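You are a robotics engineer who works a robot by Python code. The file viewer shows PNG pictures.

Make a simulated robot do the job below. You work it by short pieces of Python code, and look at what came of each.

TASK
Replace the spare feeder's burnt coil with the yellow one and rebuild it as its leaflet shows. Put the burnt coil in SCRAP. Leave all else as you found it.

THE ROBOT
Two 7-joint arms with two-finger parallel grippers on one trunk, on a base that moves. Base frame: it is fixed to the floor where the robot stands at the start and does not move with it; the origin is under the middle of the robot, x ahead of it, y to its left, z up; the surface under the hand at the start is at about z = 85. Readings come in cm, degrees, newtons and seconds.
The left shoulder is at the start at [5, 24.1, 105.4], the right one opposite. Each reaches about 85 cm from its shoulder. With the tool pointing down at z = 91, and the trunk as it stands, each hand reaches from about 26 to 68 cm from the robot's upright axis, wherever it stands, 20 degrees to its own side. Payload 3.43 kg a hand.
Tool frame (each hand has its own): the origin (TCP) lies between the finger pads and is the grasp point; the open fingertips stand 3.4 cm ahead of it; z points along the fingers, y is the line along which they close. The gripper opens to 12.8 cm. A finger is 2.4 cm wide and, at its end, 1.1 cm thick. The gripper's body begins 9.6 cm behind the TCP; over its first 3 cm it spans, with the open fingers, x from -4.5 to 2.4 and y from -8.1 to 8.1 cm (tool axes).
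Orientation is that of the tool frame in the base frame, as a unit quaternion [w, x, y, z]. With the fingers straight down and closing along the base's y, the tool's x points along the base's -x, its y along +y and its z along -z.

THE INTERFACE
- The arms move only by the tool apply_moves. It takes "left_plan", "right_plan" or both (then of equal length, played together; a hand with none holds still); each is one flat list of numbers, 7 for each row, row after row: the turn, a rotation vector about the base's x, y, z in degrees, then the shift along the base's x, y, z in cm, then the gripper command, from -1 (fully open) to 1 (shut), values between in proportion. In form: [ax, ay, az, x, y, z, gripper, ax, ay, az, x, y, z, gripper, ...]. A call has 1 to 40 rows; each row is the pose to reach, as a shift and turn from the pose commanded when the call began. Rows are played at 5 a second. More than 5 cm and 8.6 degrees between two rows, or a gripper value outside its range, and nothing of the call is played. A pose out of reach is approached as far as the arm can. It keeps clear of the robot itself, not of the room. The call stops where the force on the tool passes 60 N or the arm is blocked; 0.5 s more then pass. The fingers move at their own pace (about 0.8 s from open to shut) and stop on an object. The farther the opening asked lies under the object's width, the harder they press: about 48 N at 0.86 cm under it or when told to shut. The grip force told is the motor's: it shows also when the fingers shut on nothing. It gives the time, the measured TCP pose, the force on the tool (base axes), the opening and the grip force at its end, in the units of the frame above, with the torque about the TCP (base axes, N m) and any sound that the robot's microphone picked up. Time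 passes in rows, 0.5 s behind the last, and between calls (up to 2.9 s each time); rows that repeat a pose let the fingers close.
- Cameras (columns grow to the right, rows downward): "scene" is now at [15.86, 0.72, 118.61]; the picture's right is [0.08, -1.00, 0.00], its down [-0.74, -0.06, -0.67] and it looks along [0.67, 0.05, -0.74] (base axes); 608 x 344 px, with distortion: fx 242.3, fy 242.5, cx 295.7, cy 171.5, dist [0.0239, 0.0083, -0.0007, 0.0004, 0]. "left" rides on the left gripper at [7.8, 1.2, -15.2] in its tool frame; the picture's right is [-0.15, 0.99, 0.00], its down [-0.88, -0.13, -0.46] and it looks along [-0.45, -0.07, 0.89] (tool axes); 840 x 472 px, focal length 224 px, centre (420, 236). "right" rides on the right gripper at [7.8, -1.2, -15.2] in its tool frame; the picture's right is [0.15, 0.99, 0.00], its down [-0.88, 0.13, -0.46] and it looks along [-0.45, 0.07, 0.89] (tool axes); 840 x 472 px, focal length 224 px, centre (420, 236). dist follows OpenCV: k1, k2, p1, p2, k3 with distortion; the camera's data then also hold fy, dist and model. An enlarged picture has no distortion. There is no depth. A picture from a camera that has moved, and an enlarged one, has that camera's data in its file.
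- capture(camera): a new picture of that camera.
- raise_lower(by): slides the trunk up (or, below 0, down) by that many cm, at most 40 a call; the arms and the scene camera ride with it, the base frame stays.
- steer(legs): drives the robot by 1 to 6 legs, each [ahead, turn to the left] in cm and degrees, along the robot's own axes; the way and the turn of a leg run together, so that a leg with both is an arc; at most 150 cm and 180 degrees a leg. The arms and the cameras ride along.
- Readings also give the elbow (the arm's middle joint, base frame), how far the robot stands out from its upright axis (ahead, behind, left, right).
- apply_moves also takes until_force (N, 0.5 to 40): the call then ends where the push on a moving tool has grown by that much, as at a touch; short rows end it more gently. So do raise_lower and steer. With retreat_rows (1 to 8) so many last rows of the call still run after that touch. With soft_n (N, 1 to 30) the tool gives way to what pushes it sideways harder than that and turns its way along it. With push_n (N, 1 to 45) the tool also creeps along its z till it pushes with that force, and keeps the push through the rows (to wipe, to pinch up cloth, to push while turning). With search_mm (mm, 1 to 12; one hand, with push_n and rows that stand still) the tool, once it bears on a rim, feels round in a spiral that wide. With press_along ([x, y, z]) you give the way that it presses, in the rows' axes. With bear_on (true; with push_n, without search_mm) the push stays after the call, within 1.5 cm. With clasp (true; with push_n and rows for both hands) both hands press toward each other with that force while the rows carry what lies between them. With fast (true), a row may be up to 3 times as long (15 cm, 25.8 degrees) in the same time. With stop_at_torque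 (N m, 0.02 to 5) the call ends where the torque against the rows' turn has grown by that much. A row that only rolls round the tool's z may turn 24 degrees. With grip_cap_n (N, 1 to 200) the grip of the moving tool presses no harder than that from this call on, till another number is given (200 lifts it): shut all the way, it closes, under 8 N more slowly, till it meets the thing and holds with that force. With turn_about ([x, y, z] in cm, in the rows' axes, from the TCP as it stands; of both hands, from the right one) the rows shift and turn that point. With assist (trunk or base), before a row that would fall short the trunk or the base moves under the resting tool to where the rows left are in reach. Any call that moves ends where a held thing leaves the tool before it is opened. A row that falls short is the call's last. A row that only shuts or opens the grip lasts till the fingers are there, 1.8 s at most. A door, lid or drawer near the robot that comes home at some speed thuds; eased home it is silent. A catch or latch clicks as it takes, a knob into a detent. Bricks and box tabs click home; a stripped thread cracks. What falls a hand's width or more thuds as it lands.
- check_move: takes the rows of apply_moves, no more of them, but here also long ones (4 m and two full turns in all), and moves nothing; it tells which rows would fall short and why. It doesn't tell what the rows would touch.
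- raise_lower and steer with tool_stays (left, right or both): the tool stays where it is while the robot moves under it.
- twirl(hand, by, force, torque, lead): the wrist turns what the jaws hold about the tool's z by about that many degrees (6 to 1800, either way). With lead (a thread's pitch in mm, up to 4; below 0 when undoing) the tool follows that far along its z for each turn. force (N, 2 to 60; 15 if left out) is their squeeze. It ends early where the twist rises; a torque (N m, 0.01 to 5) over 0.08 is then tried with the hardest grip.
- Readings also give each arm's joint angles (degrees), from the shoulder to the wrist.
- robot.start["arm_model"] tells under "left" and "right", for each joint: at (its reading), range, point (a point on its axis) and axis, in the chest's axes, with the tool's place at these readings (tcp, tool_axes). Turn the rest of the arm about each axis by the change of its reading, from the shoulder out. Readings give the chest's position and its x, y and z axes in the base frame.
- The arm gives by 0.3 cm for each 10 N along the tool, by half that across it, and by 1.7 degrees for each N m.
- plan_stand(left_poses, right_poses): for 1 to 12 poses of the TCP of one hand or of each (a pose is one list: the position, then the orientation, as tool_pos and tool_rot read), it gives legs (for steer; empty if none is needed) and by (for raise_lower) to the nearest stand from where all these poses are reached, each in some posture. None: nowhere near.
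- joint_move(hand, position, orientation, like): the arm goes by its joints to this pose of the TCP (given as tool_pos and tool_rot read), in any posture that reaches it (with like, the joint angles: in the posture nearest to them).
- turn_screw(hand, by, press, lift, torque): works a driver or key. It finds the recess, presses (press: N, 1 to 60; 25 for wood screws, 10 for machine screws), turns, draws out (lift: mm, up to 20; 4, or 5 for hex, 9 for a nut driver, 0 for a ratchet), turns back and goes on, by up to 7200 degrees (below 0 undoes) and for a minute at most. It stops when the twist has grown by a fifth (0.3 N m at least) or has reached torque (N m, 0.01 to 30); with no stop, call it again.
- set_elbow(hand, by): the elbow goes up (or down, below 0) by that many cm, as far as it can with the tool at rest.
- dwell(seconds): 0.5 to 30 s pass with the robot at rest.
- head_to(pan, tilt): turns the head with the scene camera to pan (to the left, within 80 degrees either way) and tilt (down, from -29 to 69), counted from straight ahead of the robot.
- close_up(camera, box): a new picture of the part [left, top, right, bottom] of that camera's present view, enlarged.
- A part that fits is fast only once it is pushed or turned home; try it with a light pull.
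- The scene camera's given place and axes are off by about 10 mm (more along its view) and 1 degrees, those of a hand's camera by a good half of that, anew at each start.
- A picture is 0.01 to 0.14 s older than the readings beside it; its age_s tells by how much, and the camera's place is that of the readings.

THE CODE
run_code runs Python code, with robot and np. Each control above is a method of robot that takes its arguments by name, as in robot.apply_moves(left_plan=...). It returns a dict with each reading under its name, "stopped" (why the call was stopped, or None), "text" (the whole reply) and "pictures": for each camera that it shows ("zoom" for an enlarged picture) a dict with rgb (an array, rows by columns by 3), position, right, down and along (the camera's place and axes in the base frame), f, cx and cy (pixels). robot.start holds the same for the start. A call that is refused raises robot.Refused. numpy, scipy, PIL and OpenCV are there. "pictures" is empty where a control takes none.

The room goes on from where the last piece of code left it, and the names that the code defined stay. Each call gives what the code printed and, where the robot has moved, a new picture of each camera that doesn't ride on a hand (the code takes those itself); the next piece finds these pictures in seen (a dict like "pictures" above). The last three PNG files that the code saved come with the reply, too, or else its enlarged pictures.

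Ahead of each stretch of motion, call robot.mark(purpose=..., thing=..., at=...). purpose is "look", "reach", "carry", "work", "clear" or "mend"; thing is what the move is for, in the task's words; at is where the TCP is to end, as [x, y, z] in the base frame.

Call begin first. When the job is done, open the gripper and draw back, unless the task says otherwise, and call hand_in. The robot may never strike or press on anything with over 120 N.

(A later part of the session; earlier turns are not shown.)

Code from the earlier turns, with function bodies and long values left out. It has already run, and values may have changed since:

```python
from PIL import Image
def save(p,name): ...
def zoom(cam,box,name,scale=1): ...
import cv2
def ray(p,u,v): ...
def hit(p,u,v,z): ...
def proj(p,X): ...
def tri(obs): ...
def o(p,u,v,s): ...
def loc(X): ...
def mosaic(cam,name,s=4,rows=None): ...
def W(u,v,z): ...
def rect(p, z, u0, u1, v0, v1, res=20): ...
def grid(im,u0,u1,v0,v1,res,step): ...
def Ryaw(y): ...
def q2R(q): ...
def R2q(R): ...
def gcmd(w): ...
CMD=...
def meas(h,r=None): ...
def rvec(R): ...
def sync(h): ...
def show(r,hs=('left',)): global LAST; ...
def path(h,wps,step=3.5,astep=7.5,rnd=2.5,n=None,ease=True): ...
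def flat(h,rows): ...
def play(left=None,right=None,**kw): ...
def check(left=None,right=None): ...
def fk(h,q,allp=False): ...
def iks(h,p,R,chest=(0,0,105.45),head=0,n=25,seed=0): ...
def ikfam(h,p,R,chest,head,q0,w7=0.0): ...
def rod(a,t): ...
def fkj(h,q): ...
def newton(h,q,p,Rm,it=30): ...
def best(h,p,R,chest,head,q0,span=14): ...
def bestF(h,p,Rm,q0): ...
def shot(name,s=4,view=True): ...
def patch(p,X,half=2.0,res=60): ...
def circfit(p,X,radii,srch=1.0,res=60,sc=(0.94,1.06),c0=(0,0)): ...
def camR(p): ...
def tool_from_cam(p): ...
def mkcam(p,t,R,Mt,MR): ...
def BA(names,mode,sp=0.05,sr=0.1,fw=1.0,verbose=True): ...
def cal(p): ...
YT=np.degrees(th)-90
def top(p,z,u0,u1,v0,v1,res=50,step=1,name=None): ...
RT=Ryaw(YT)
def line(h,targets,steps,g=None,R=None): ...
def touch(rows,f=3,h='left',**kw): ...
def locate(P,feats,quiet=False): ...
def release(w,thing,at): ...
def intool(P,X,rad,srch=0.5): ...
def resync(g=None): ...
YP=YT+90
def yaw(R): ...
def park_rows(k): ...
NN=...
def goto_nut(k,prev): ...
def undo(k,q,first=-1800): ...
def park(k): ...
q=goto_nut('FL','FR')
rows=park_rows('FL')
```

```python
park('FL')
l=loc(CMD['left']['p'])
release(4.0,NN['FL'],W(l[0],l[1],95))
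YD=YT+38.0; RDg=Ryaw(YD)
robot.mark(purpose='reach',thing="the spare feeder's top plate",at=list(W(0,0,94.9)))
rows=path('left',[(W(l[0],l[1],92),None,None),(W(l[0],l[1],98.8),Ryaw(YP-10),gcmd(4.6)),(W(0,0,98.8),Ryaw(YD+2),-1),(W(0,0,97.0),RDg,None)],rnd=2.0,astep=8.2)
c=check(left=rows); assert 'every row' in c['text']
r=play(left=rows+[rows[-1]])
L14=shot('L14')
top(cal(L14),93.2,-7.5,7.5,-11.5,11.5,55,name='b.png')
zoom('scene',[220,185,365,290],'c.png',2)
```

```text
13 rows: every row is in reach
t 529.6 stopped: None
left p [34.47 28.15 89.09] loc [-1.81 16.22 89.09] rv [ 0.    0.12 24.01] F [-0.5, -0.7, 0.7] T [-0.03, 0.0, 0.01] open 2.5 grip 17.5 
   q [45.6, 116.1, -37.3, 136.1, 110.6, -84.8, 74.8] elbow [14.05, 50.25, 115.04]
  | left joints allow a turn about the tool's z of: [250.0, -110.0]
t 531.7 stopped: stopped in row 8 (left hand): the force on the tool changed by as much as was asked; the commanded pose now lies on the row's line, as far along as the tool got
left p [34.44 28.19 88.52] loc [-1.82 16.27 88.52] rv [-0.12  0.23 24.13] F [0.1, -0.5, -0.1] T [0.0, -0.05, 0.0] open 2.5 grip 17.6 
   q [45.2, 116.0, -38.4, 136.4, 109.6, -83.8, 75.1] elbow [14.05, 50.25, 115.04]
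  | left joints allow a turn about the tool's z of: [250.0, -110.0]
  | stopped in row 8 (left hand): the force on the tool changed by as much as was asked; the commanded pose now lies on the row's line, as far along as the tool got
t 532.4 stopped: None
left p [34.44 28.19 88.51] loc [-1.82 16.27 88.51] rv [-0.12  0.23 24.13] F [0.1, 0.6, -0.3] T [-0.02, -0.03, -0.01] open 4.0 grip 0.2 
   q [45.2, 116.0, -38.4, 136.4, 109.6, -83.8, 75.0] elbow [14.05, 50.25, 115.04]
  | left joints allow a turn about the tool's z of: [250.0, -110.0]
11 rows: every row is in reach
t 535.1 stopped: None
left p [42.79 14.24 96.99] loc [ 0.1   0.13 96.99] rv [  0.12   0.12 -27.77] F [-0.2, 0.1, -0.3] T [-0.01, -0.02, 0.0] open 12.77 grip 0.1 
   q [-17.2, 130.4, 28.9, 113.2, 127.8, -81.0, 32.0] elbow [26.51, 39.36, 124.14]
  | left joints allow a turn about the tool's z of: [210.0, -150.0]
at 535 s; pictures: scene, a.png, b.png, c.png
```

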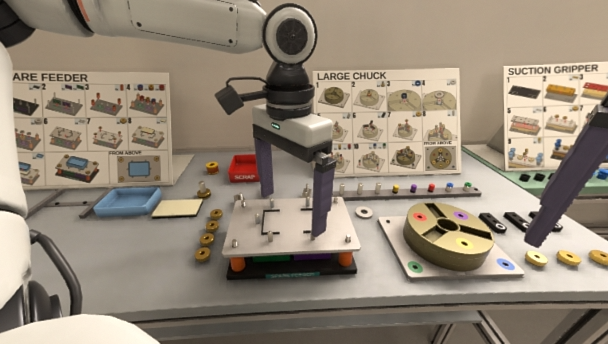

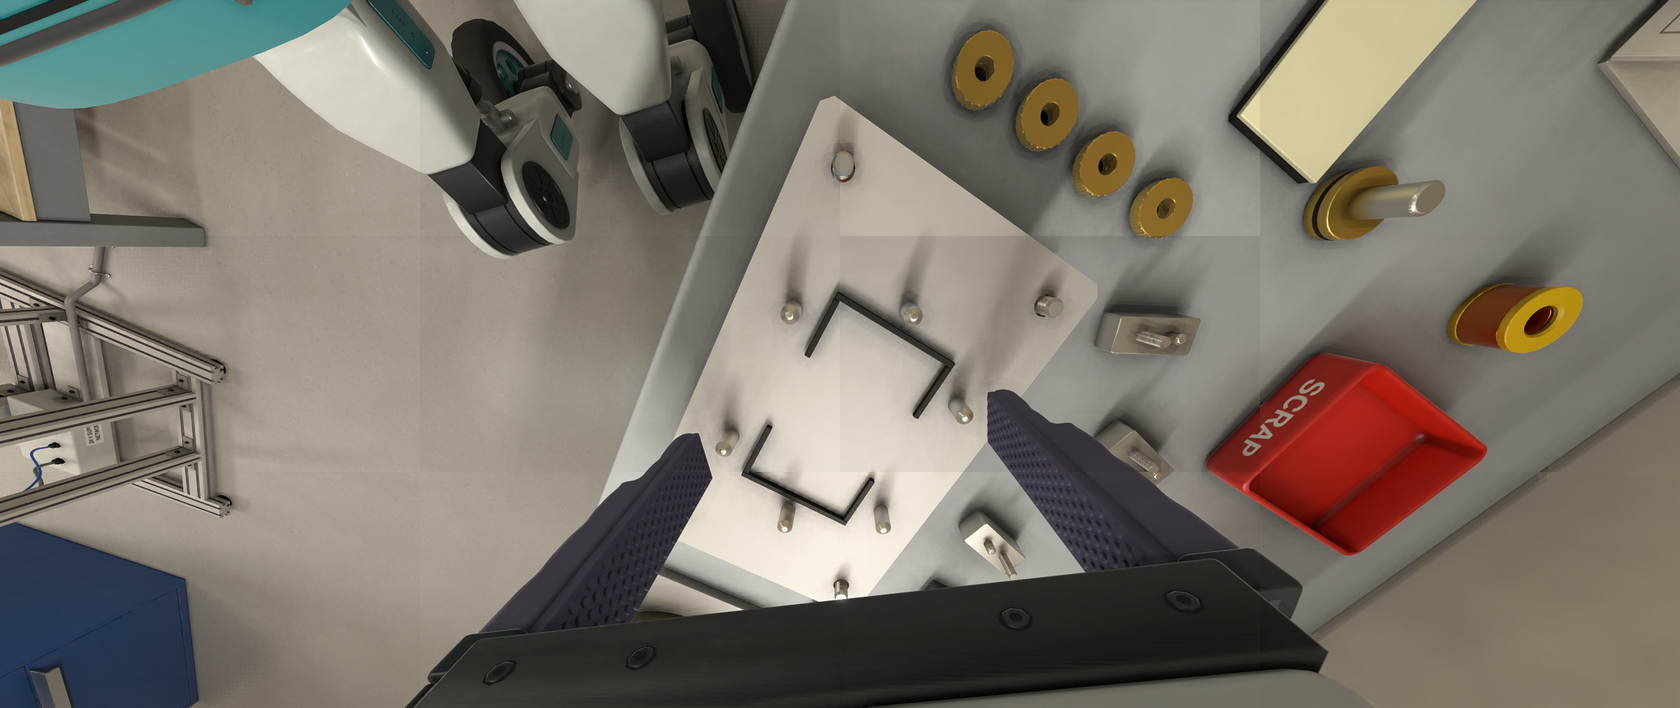

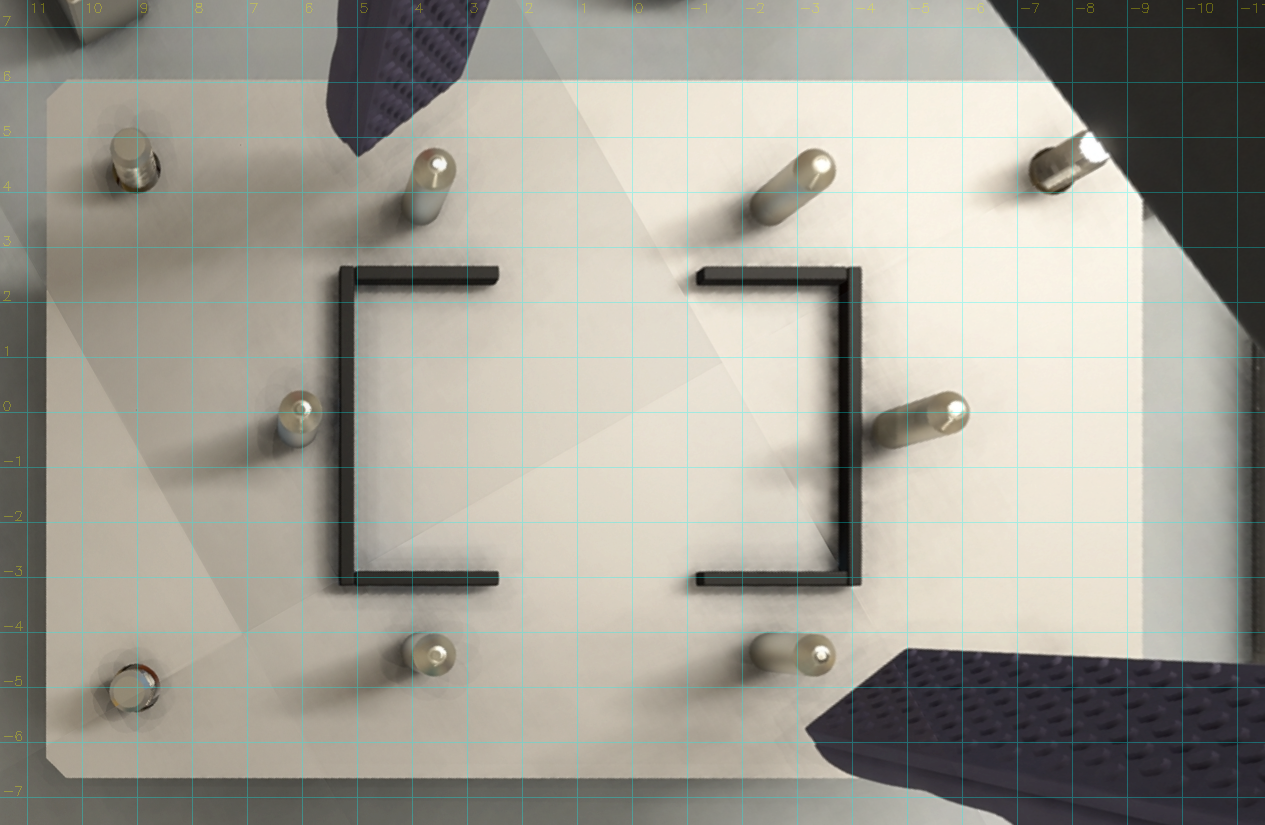

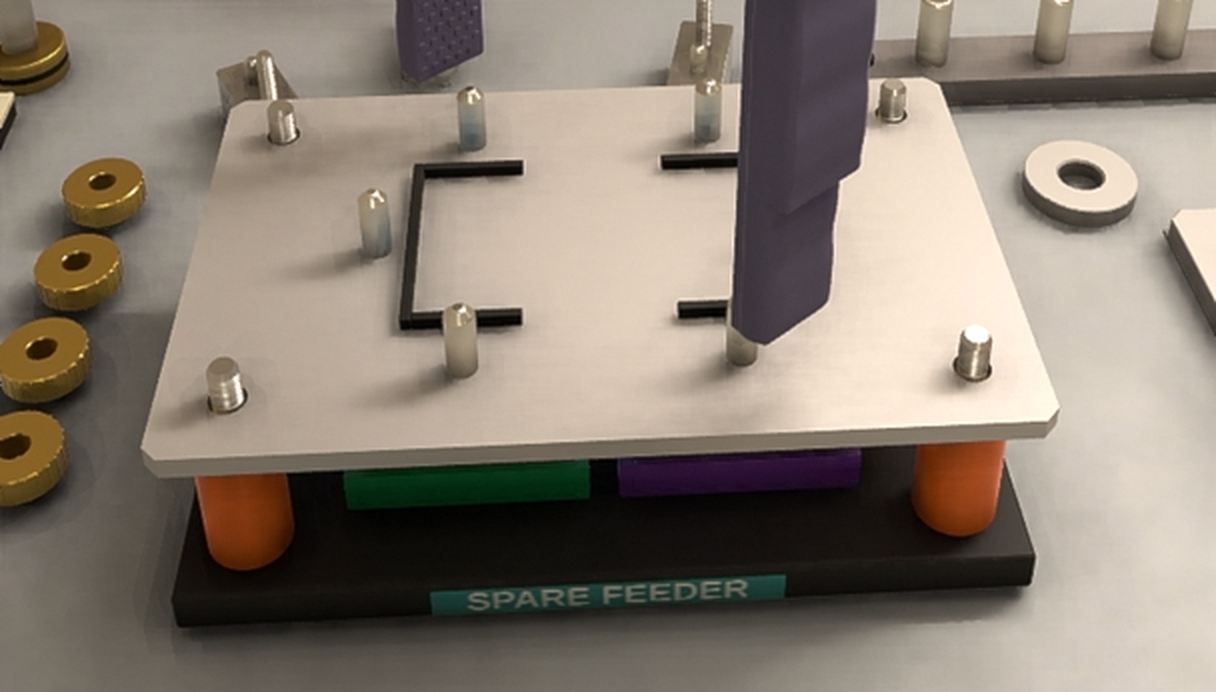

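```python
r=touch(line('left',[W(-0.03,-0.04,94.9)],[0.35]),4)
if not r['stopped']:
    r=play(left=[(CMD['left']['p'],RDg,gcmd(10.5))],grip_cap_n=200)
    PLATE_GRIP=dict(cmd=dict(CMD['left']),meas=meas('left'))
L15=shot('L15')
zoom('scene',[220,185,365,290],'c.png',2)
```

```text
t 536.8 stopped: None
left p [42.93 13.99 94.95] loc [ 0.12 -0.16 94.95] rv [  0.12   0.12 -27.66] F [-0.2, -0.2, 1.4] T [-0.01, 0.01, -0.03] open 12.77 grip 0.0 
   q [-18.9, 130.0, 27.8, 115.0, 125.8, -78.0, 33.0] elbow [26.86, 38.96, 123.79]
  | left joints allow a turn about the tool's z of: [210.0, -150.0]
t 537.6 stopped: None
left p [42.93 14.   94.93] loc [ 0.13 -0.15 94.93] rv [  0.12   0.   -27.77] F [-0.5, -0.5, -0.1] T [0.05, -0.08, 0.03] open 12.11 grip 48.2 
   q [-18.9, 129.9, 27.7, 115.0, 125.8, -78.0, 33.0] elbow [26.86, 38.96, 123.79]
  | left joints allow a turn about the tool's z of: [210.0, -150.0]
at 538 s; pictures: scene, a.png, c.png
```

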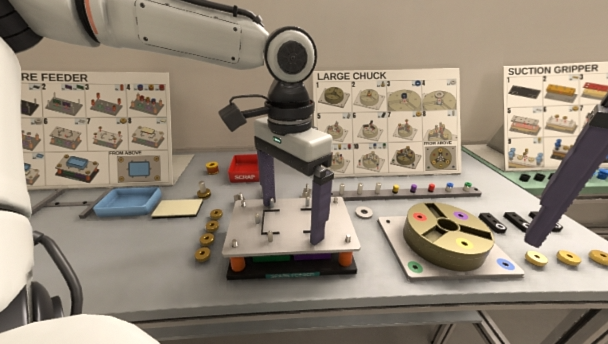

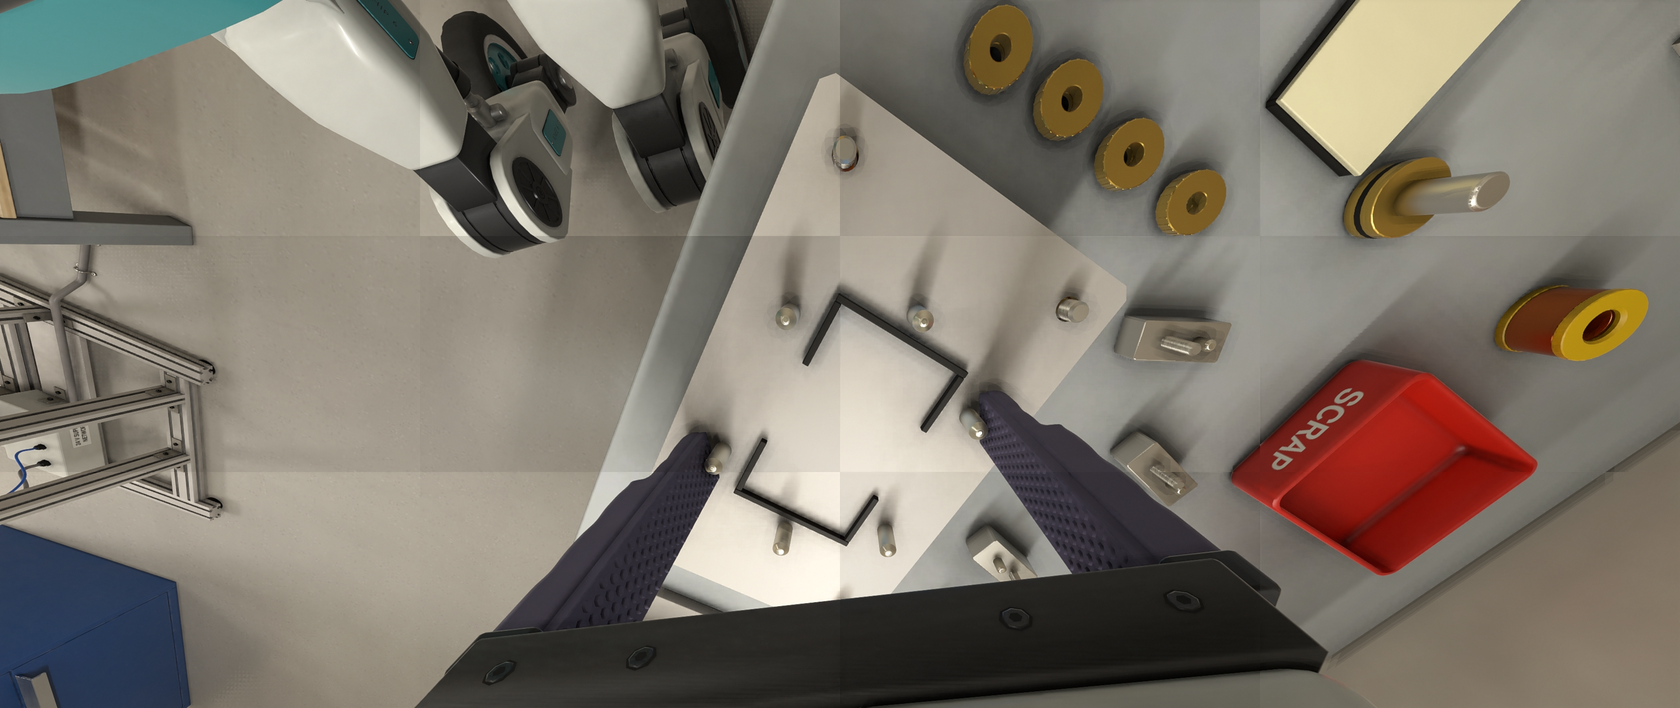

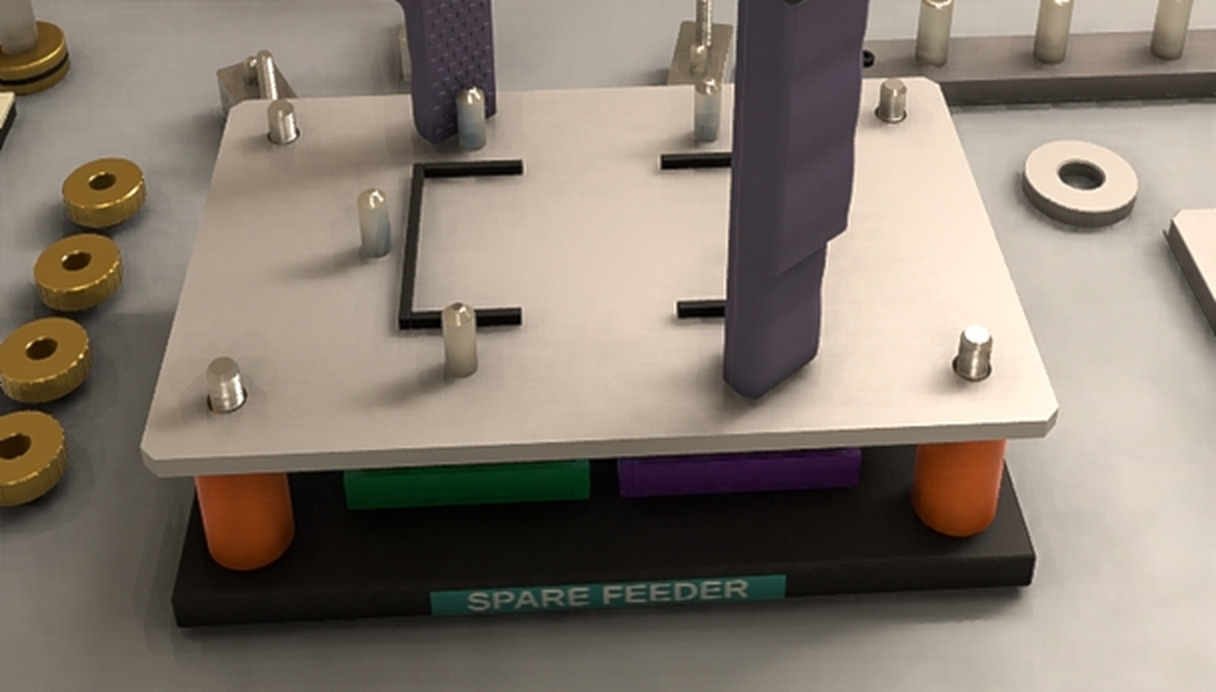

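```python
PLATE_P=(1.2,33.0)
robot.mark(purpose='carry',thing="the spare feeder's top plate",at=list(W(*PLATE_P,89.2)))
p=CMD['left']['p']
r=touch(line('left',[p+[0,0,1.8],p+[0,0,3.6]],[0.25,0.45]),25)
L16=shot('L16')
zoom('scene',[220,185,365,290],'c.png',2)
d=cv2.absdiff(L15['rgb'],L16['rgb']); Image.fromarray(np.clip(d[100:1250,1250:2350]*3,0,255).astype(np.uint8)).save('b.png')
```

```text
t 540.4 stopped: None
left p [42.84 13.83 98.5 ] loc [-0.03 -0.27 98.5 ] rv [  0.12   0.12 -27.77] F [0.2, 0.3, -4.9] T [-0.01, 0.01, 0.0] open 12.11 grip 48.3 
   q [-16.6, 131.4, 30.0, 111.5, 129.5, -82.8, 31.5] elbow [26.16, 38.77, 124.72]
  | left joints allow a turn about the tool's z of: [210.0, -150.0]
at 540 s; pictures: scene, a.png, c.png, b.png
```

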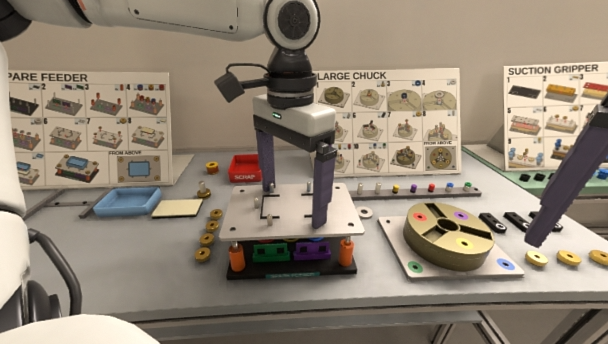

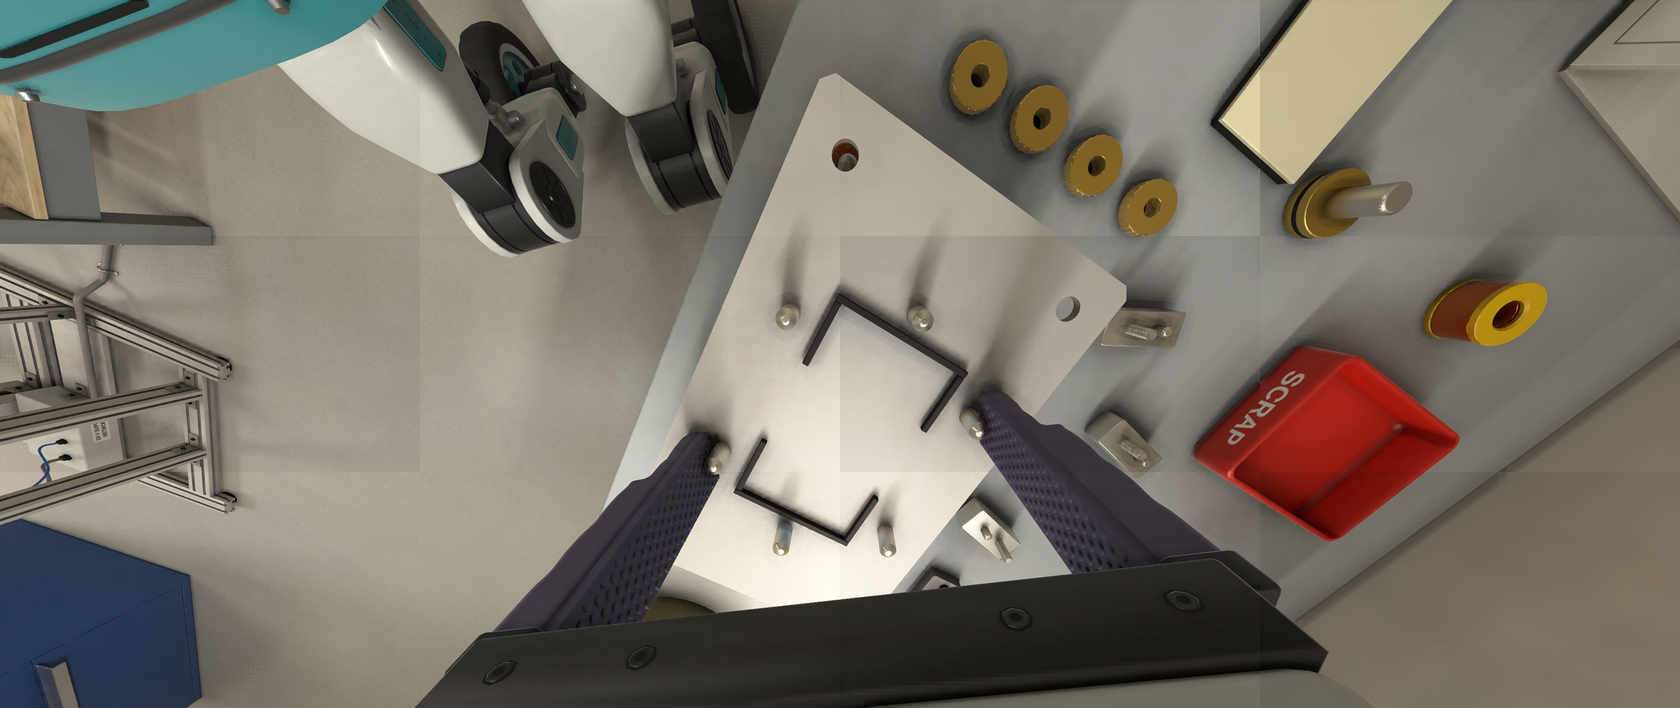

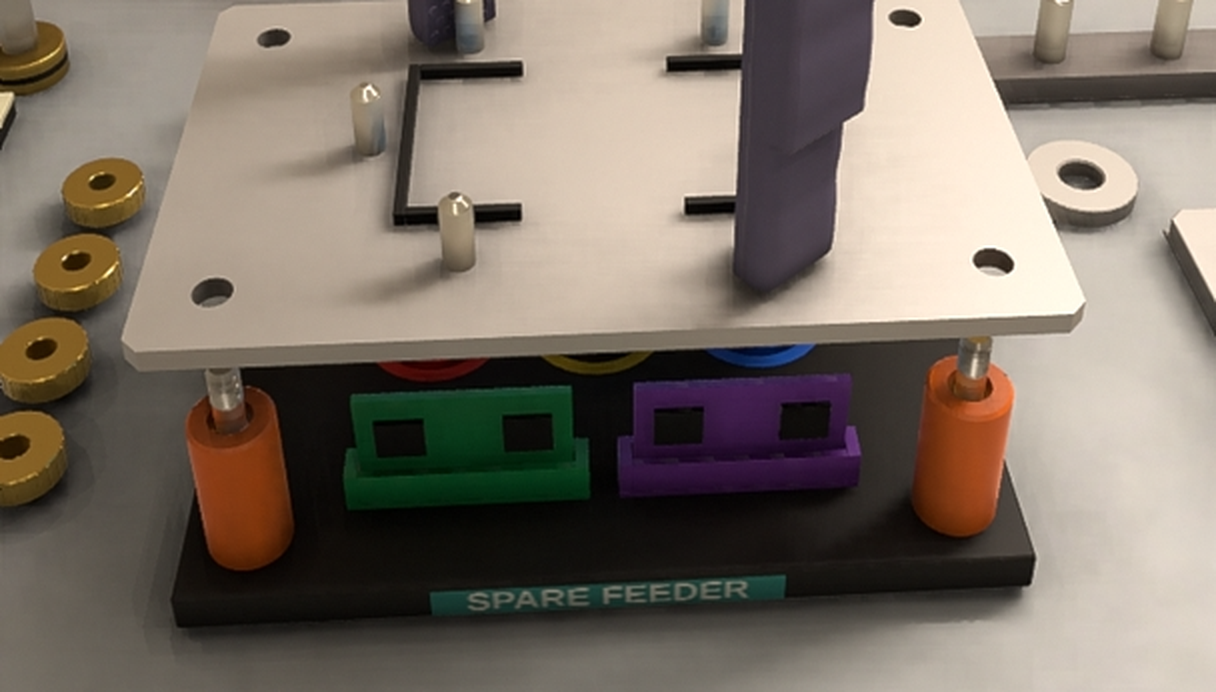

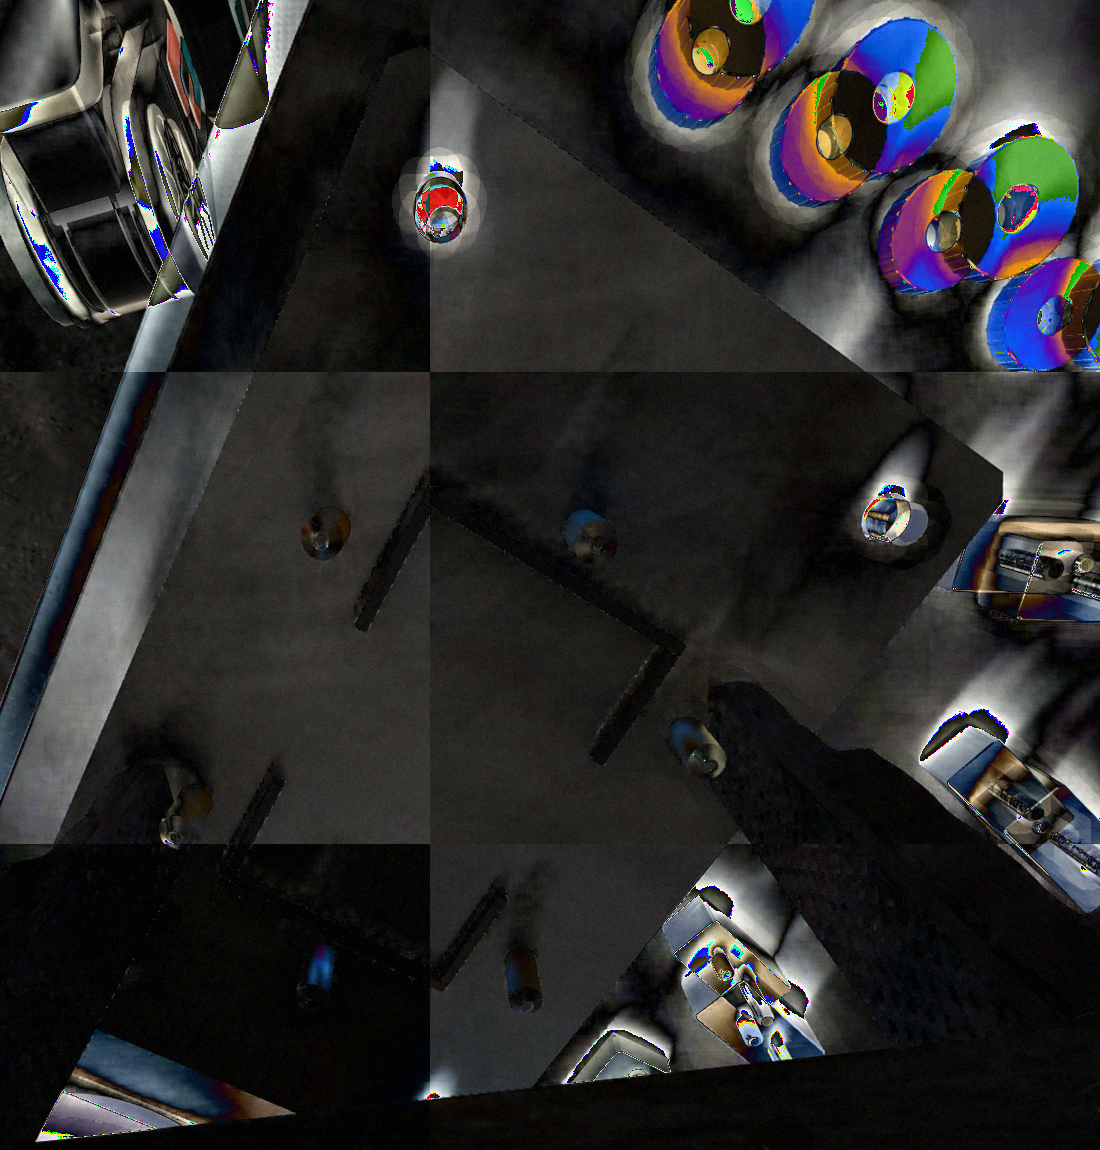

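```python
rows=path('left',[(W(0,3,99),None,None),(W(PLATE_P[0],25,98.5),None,None),(W(*PLATE_P,94),None,None),(W(*PLATE_P,90.0),None,None)],rnd=2.5,step=2.8)
c=check(left=rows); assert 'every row' in c['text']
r=play(left=rows)
r=touch(line('left',[W(*PLATE_P,88.5)],[0.12]),6)
PLATE_PARK=dict(cmd=dict(CMD['left']),meas=meas('left'))
L17=shot('L17')
ZS=zoom('scene',[220,195,365,290],'c.png',2)
ZS2=zoom('scene',[250,215,330,260],'b.png',2)
```

```text
16 rows: every row is in reach
t 544.1 stopped: None
left p [30.41 44.6  90.02] loc [ 1.21 32.89 90.02] rv [  0.     0.12 -27.77] F [-0.7, 0.5, -4.3] T [0.02, 0.0, 0.0] open 12.11 grip 48.6 
   q [69.5, 137.1, -65.4, 123.7, 108.0, -90.2, -14.6] elbow [0.75, 49.26, 112.93]
  | left joints allow a turn about the tool's z of: [160.0, -190.0]
t 546.7 stopped: stopped in row 11 (left hand): the force on the tool changed by as much as was asked; the commanded pose now lies on the row's line, as far along as the tool got
left p [30.48 44.73 89.22] loc [ 1.33 32.98 89.22] rv [  0.     0.12 -27.77] F [-0.6, 0.0, -3.0] T [0.06, -0.11, -0.01] open 12.11 grip 48.3 
   q [69.6, 137.1, -67.2, 124.1, 106.9, -88.8, -14.8] elbow [0.63, 49.38, 113.02]
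  | left joints allow a turn about the tool's z of: [160.0, -190.0]
  | stopped in row 11 (left hand): the force on the tool changed by as much as was asked; the commanded pose now lies on the row's line, as far along as the tool got
at 547 s; pictures: scene, a.png, c.png, b.png
```

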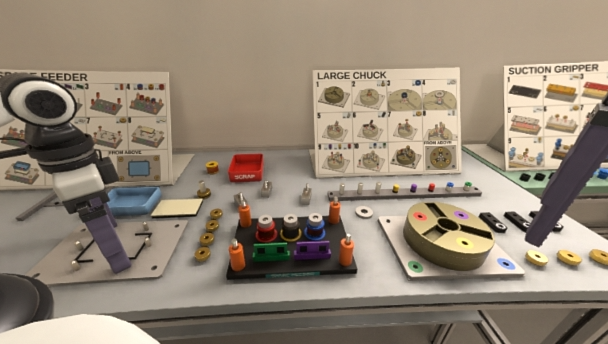

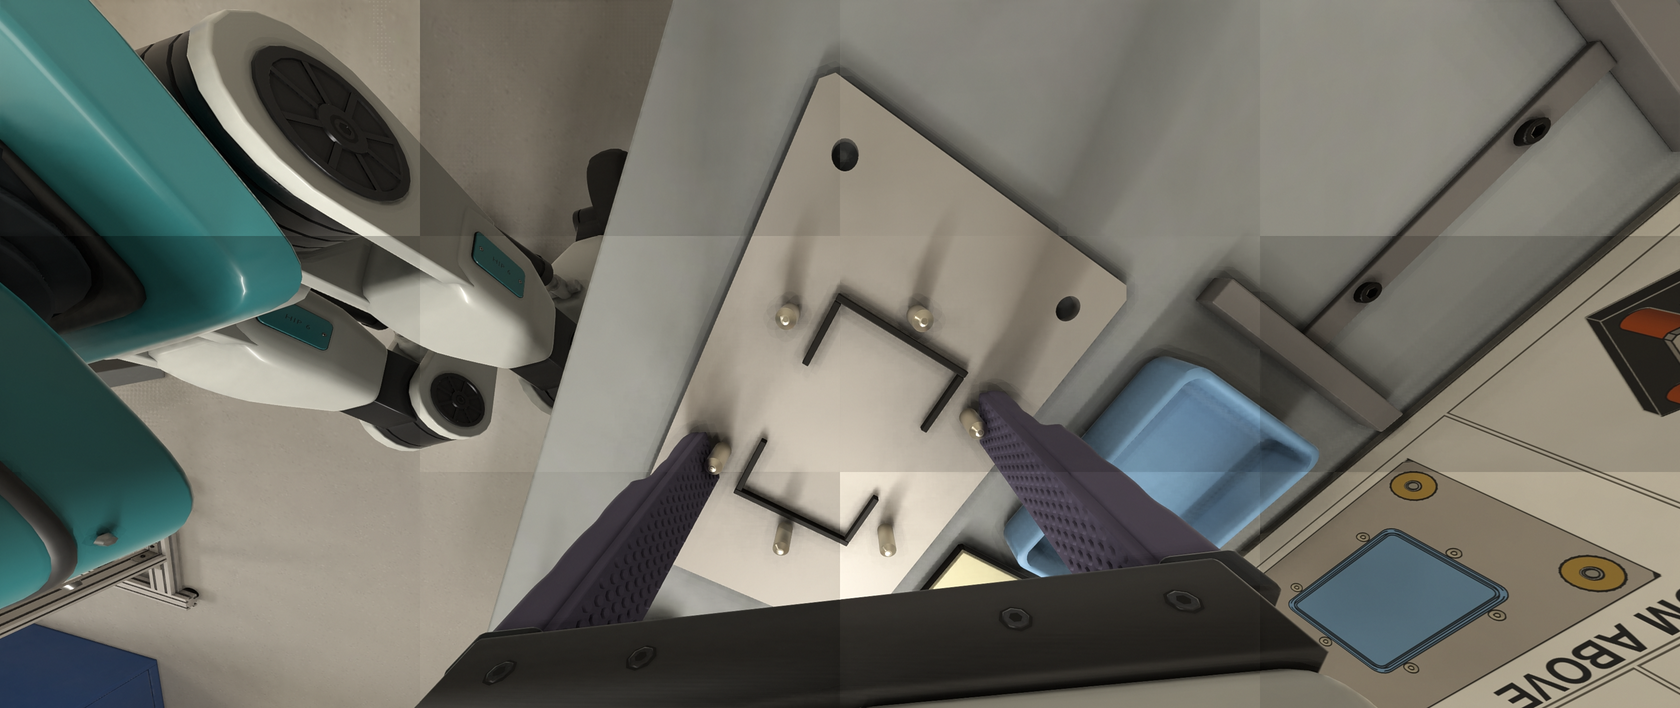

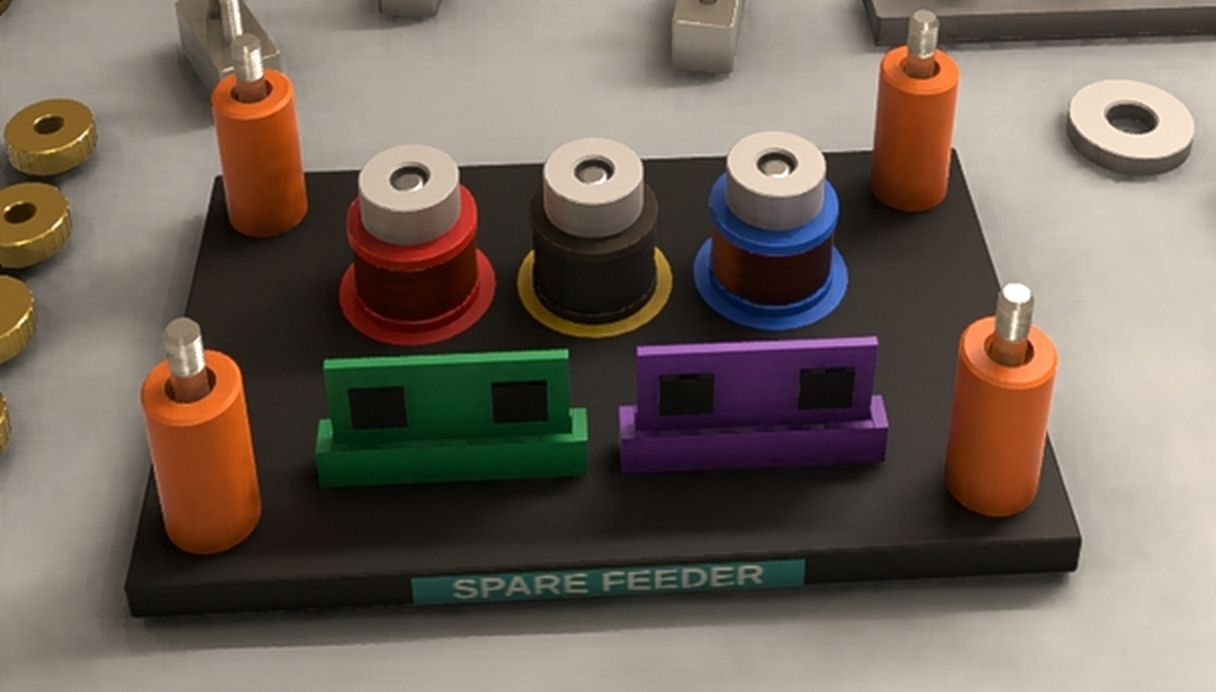

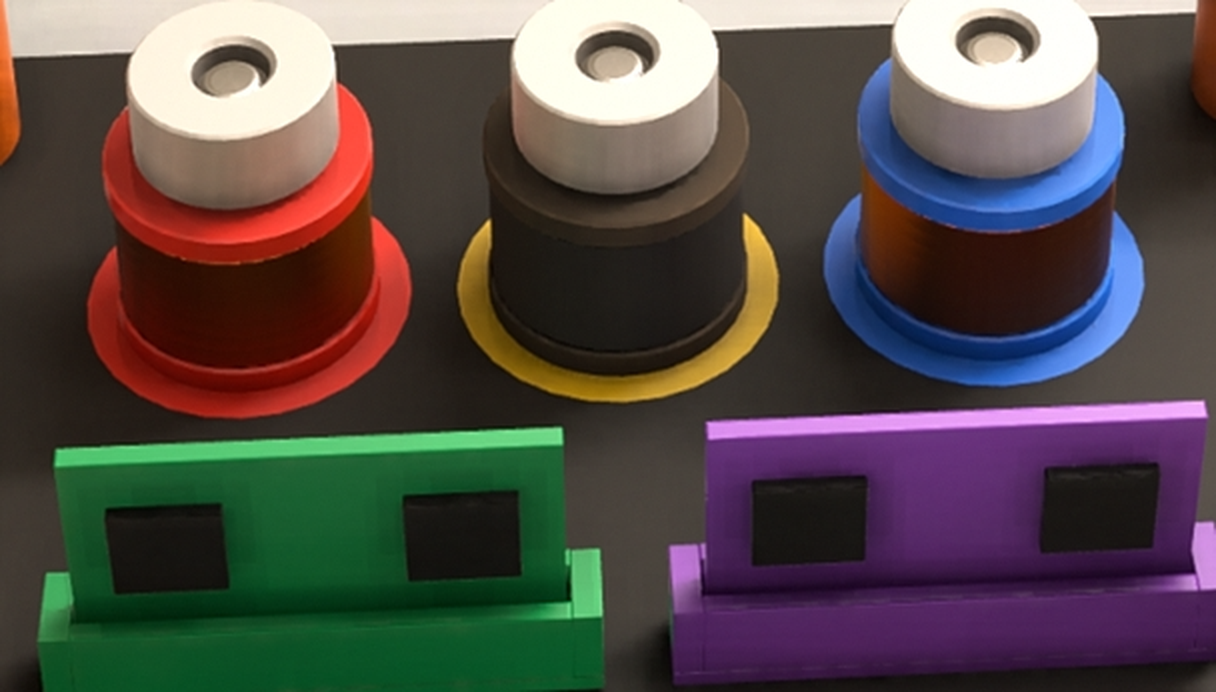

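```python
robot.mark(purpose='clear',thing="the spare feeder's top plate",at=list(W(*PLATE_P,93)))
p=CMD['left']['p']-[0,0,0.06]
r=play(left=[(p,RDg,CMD['left']['g']),(p,RDg,-1)])
PLATE_PARK=dict(cmd=dict(CMD['left']),meas=meas('left'))
L18=shot('L18',view=False)
# rough place of the cap from the scene picture, tied to the studs
st=[(W(-5.2,9.2,92.25),(183,331)),(W(5.2,9.2,92.25),(246,43)),(W(-5.2,-9.2,92.25),(1016,293)),(W(5.2,-9.2,92.25),(923,19))]
off=np.mean([X-hit(ZS,a/2,b/2,92.25) for X,(a,b) in st],0); print('off',off,[loc(hit(ZS,a/2,b/2,92.25)+off) for X,(a,b) in st])
print('cap',[loc(hit(ZS,593/2,170/2,z)+off) for z in(90,90.5)],'foot',loc(hit(ZS,594/2,281/2,86.1)+off))
robot.mark(purpose='reach',thing="the burnt coil's steel cap",at=list(W(2.8,0,92.6)))
rows=path('left',[(W(*PLATE_P,93),None,None),(W(1.5,24,98),Ryaw(YD-8),gcmd(10)),(W(2.6,3,98),RT,gcmd(4.8)),(W(2.8,0,95.5),None,gcmd(4.6))],rnd=2.5)
c=check(left=rows); assert 'every row' in c['text']
r=play(left=rows+[rows[-1]])
L19=shot('L19')
top(cal(L19),90.3,-7.5,7.5,-11.5,11.5,55,name='b.png')
```

```text
t 547.3 stopped: None
left p [30.39 44.74 89.17] loc [ 1.25 33.03 89.17] rv [  0.     0.12 -27.77] F [0.1, 0.3, 0.0] T [0.02, 0.0, 0.03] open 12.77 grip 0.1 
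   q [69.6, 137.1, -67.5, 124.1, 106.8, -88.6, -14.8] elbow [0.63, 49.23, 112.66]
  | left joints allow a turn about the tool's z of: [160.0, -190.0]
off [-0.19 -1.08  0.  ] [array([-5.34,  9.07, 92.25]), array([ 4.98,  9.22, 92.25]), array([-4.95, -9.24, 92.25]), array([ 5.31, -9.05, 92.25])]
cap [array([ 2.11,  0.04, 90.  ]), array([ 1.54,  0.04, 90.5 ])] foot [ 2.08  0.05 86.1 ]
13 rows: every row is in reach
t 550.3 stopped: None
left p [45.26 15.32 95.54] loc [ 2.79  0.1  95.54] rv [  0.24   0.12 -65.6 ] F [-0.7, 0.3, 0.8] T [-0.02, 0.06, -0.01] open 4.72 grip 0.0 
   q [-19.5, 130.5, 26.2, 109.8, 126.2, -79.2, -9.9] elbow [27.26, 38.71, 123.64]
  | left joints allow a turn about the tool's z of: [170.0, -190.0]
at 550 s; pictures: scene, a.png, b.png
```

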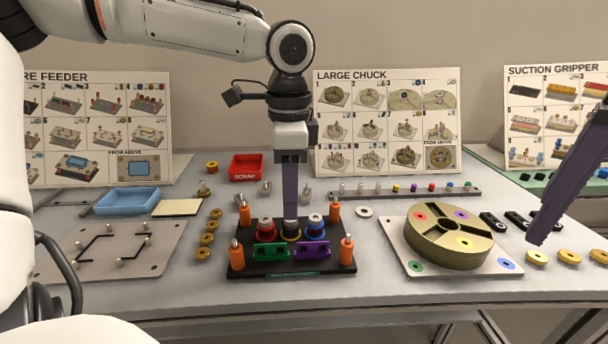

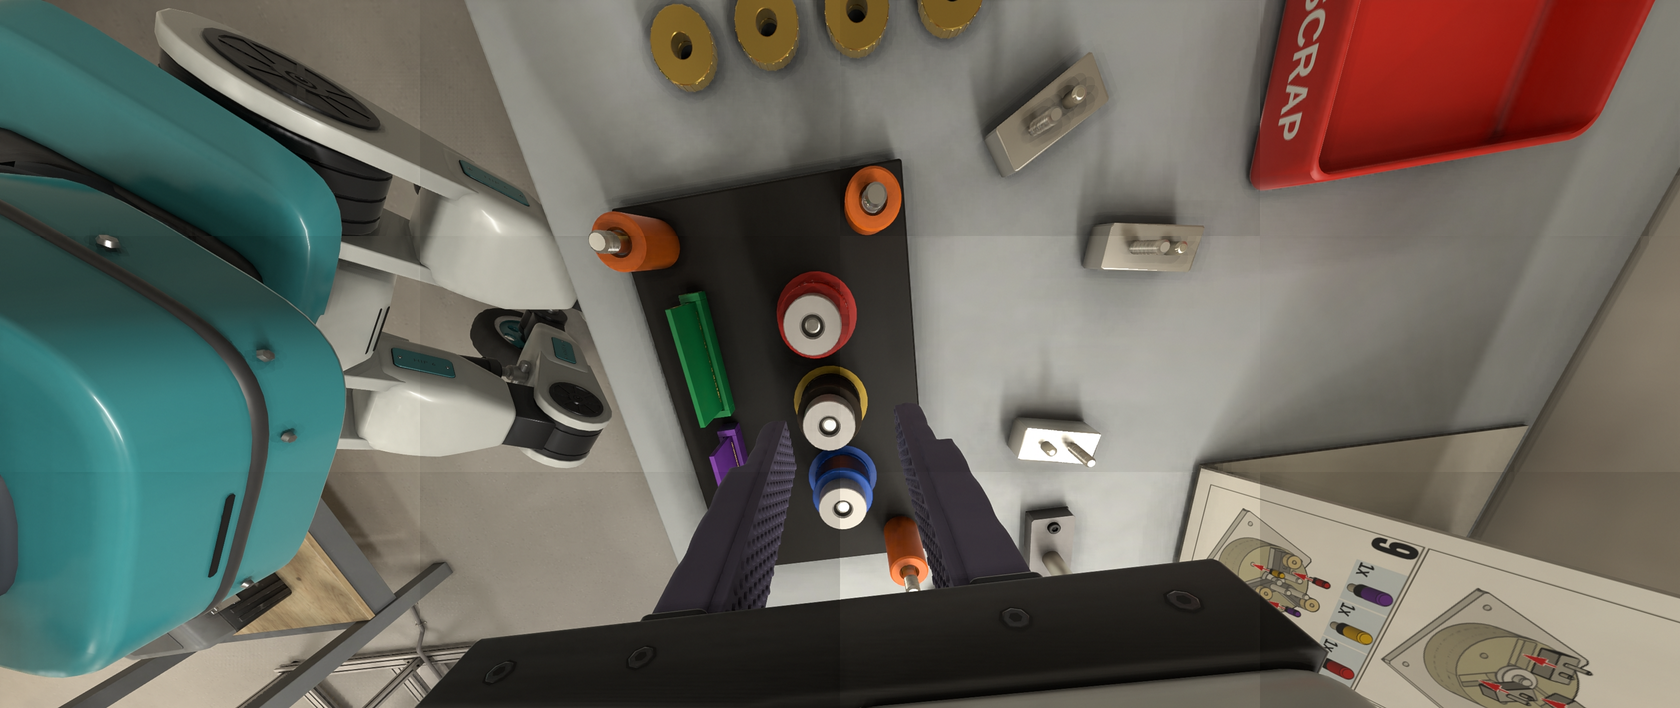

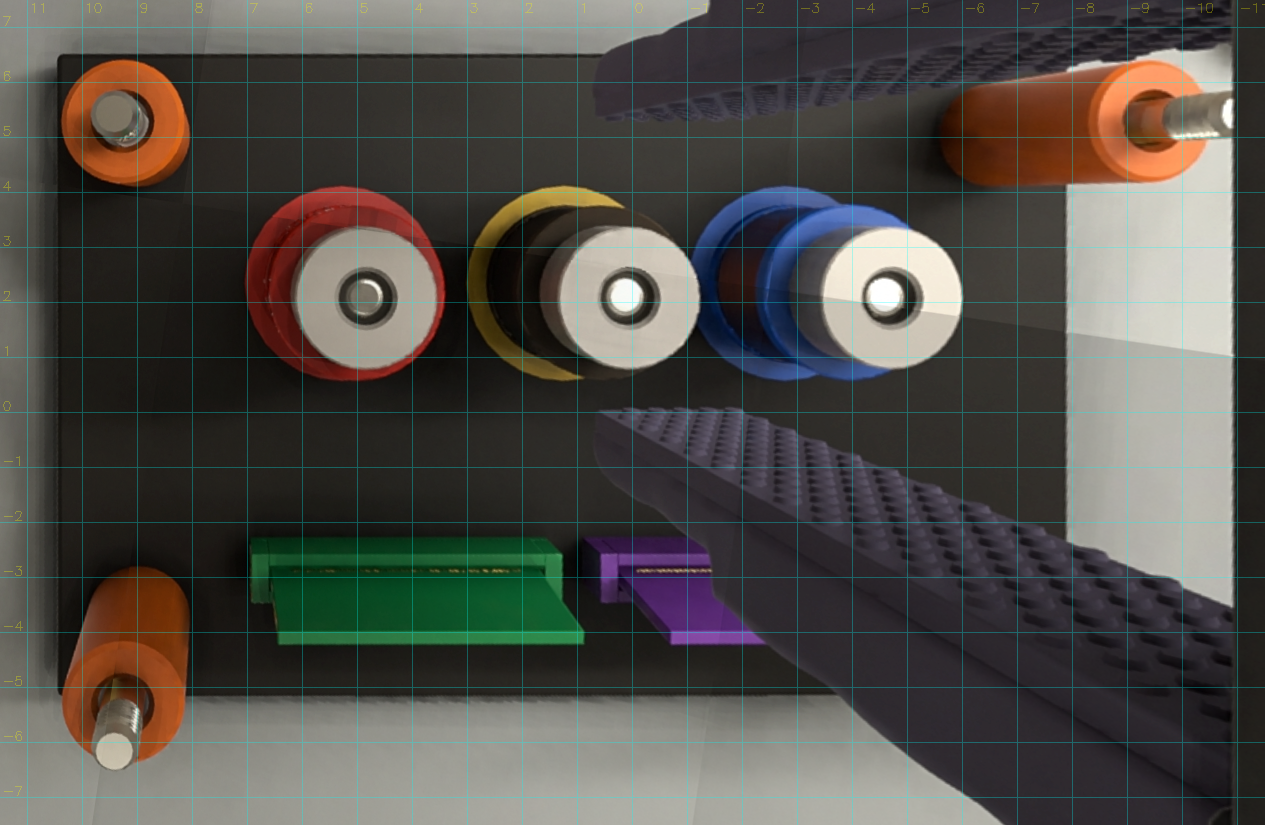

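```python
CAPR=(1.3,0.53)
f,q=intool(L19,W(2.08,0.03,90.3),CAPR); print(loc(f['X']),f['r'],q)
POST=loc(f['X'])[:2]
robot.mark(purpose='reach',thing="the burnt coil's steel cap",at=list(W(*POST,92.4)))
rows=path('left',[(W(POST[0],POST[1]-0.03,94.2),None,None),(W(POST[0],POST[1]-0.03,92.4),None,None)],step=2.0,rnd=1)
rows+=[(rows[-1][0],RT,gcmd(2.2))]
r=play(left=rows)
CAP_GRIP=dict(cmd=dict(CMD['left']),meas=meas('left'))
L20=shot('L20')
f,q=intool(L20,W(*POST,90.3),CAPR); print(loc(f['X']),f['r'],q); CAP_Q=q
Image.fromarray(f['vis']).resize((480,480)).save('b.png')
zoom('scene',[250,200,330,245],'c.png',2)
```

```text
[ 2.09  0.04 90.3 ] [1.28 0.54] [-0.08 -0.72  5.24]
t 552.2 stopped: None
left p [44.53 14.93 92.37] loc [ 1.97  0.04 92.37] rv [  0.12   0.12 -65.66] F [-1.1, -0.9, 0.9] T [-0.03, 0.1, -0.01] open 2.45 grip 10.4 
   q [-21.6, 129.8, 24.8, 113.6, 123.4, -74.5, -7.3] elbow [27.77, 38.9, 122.68]
  | left joints allow a turn about the tool's z of: [170.0, -190.0]
[ 1.97  0.09 90.3 ] [1.26 0.54] [0.04 0.01 2.07]
at 552 s; pictures: scene, a.png, b.png, c.png
```

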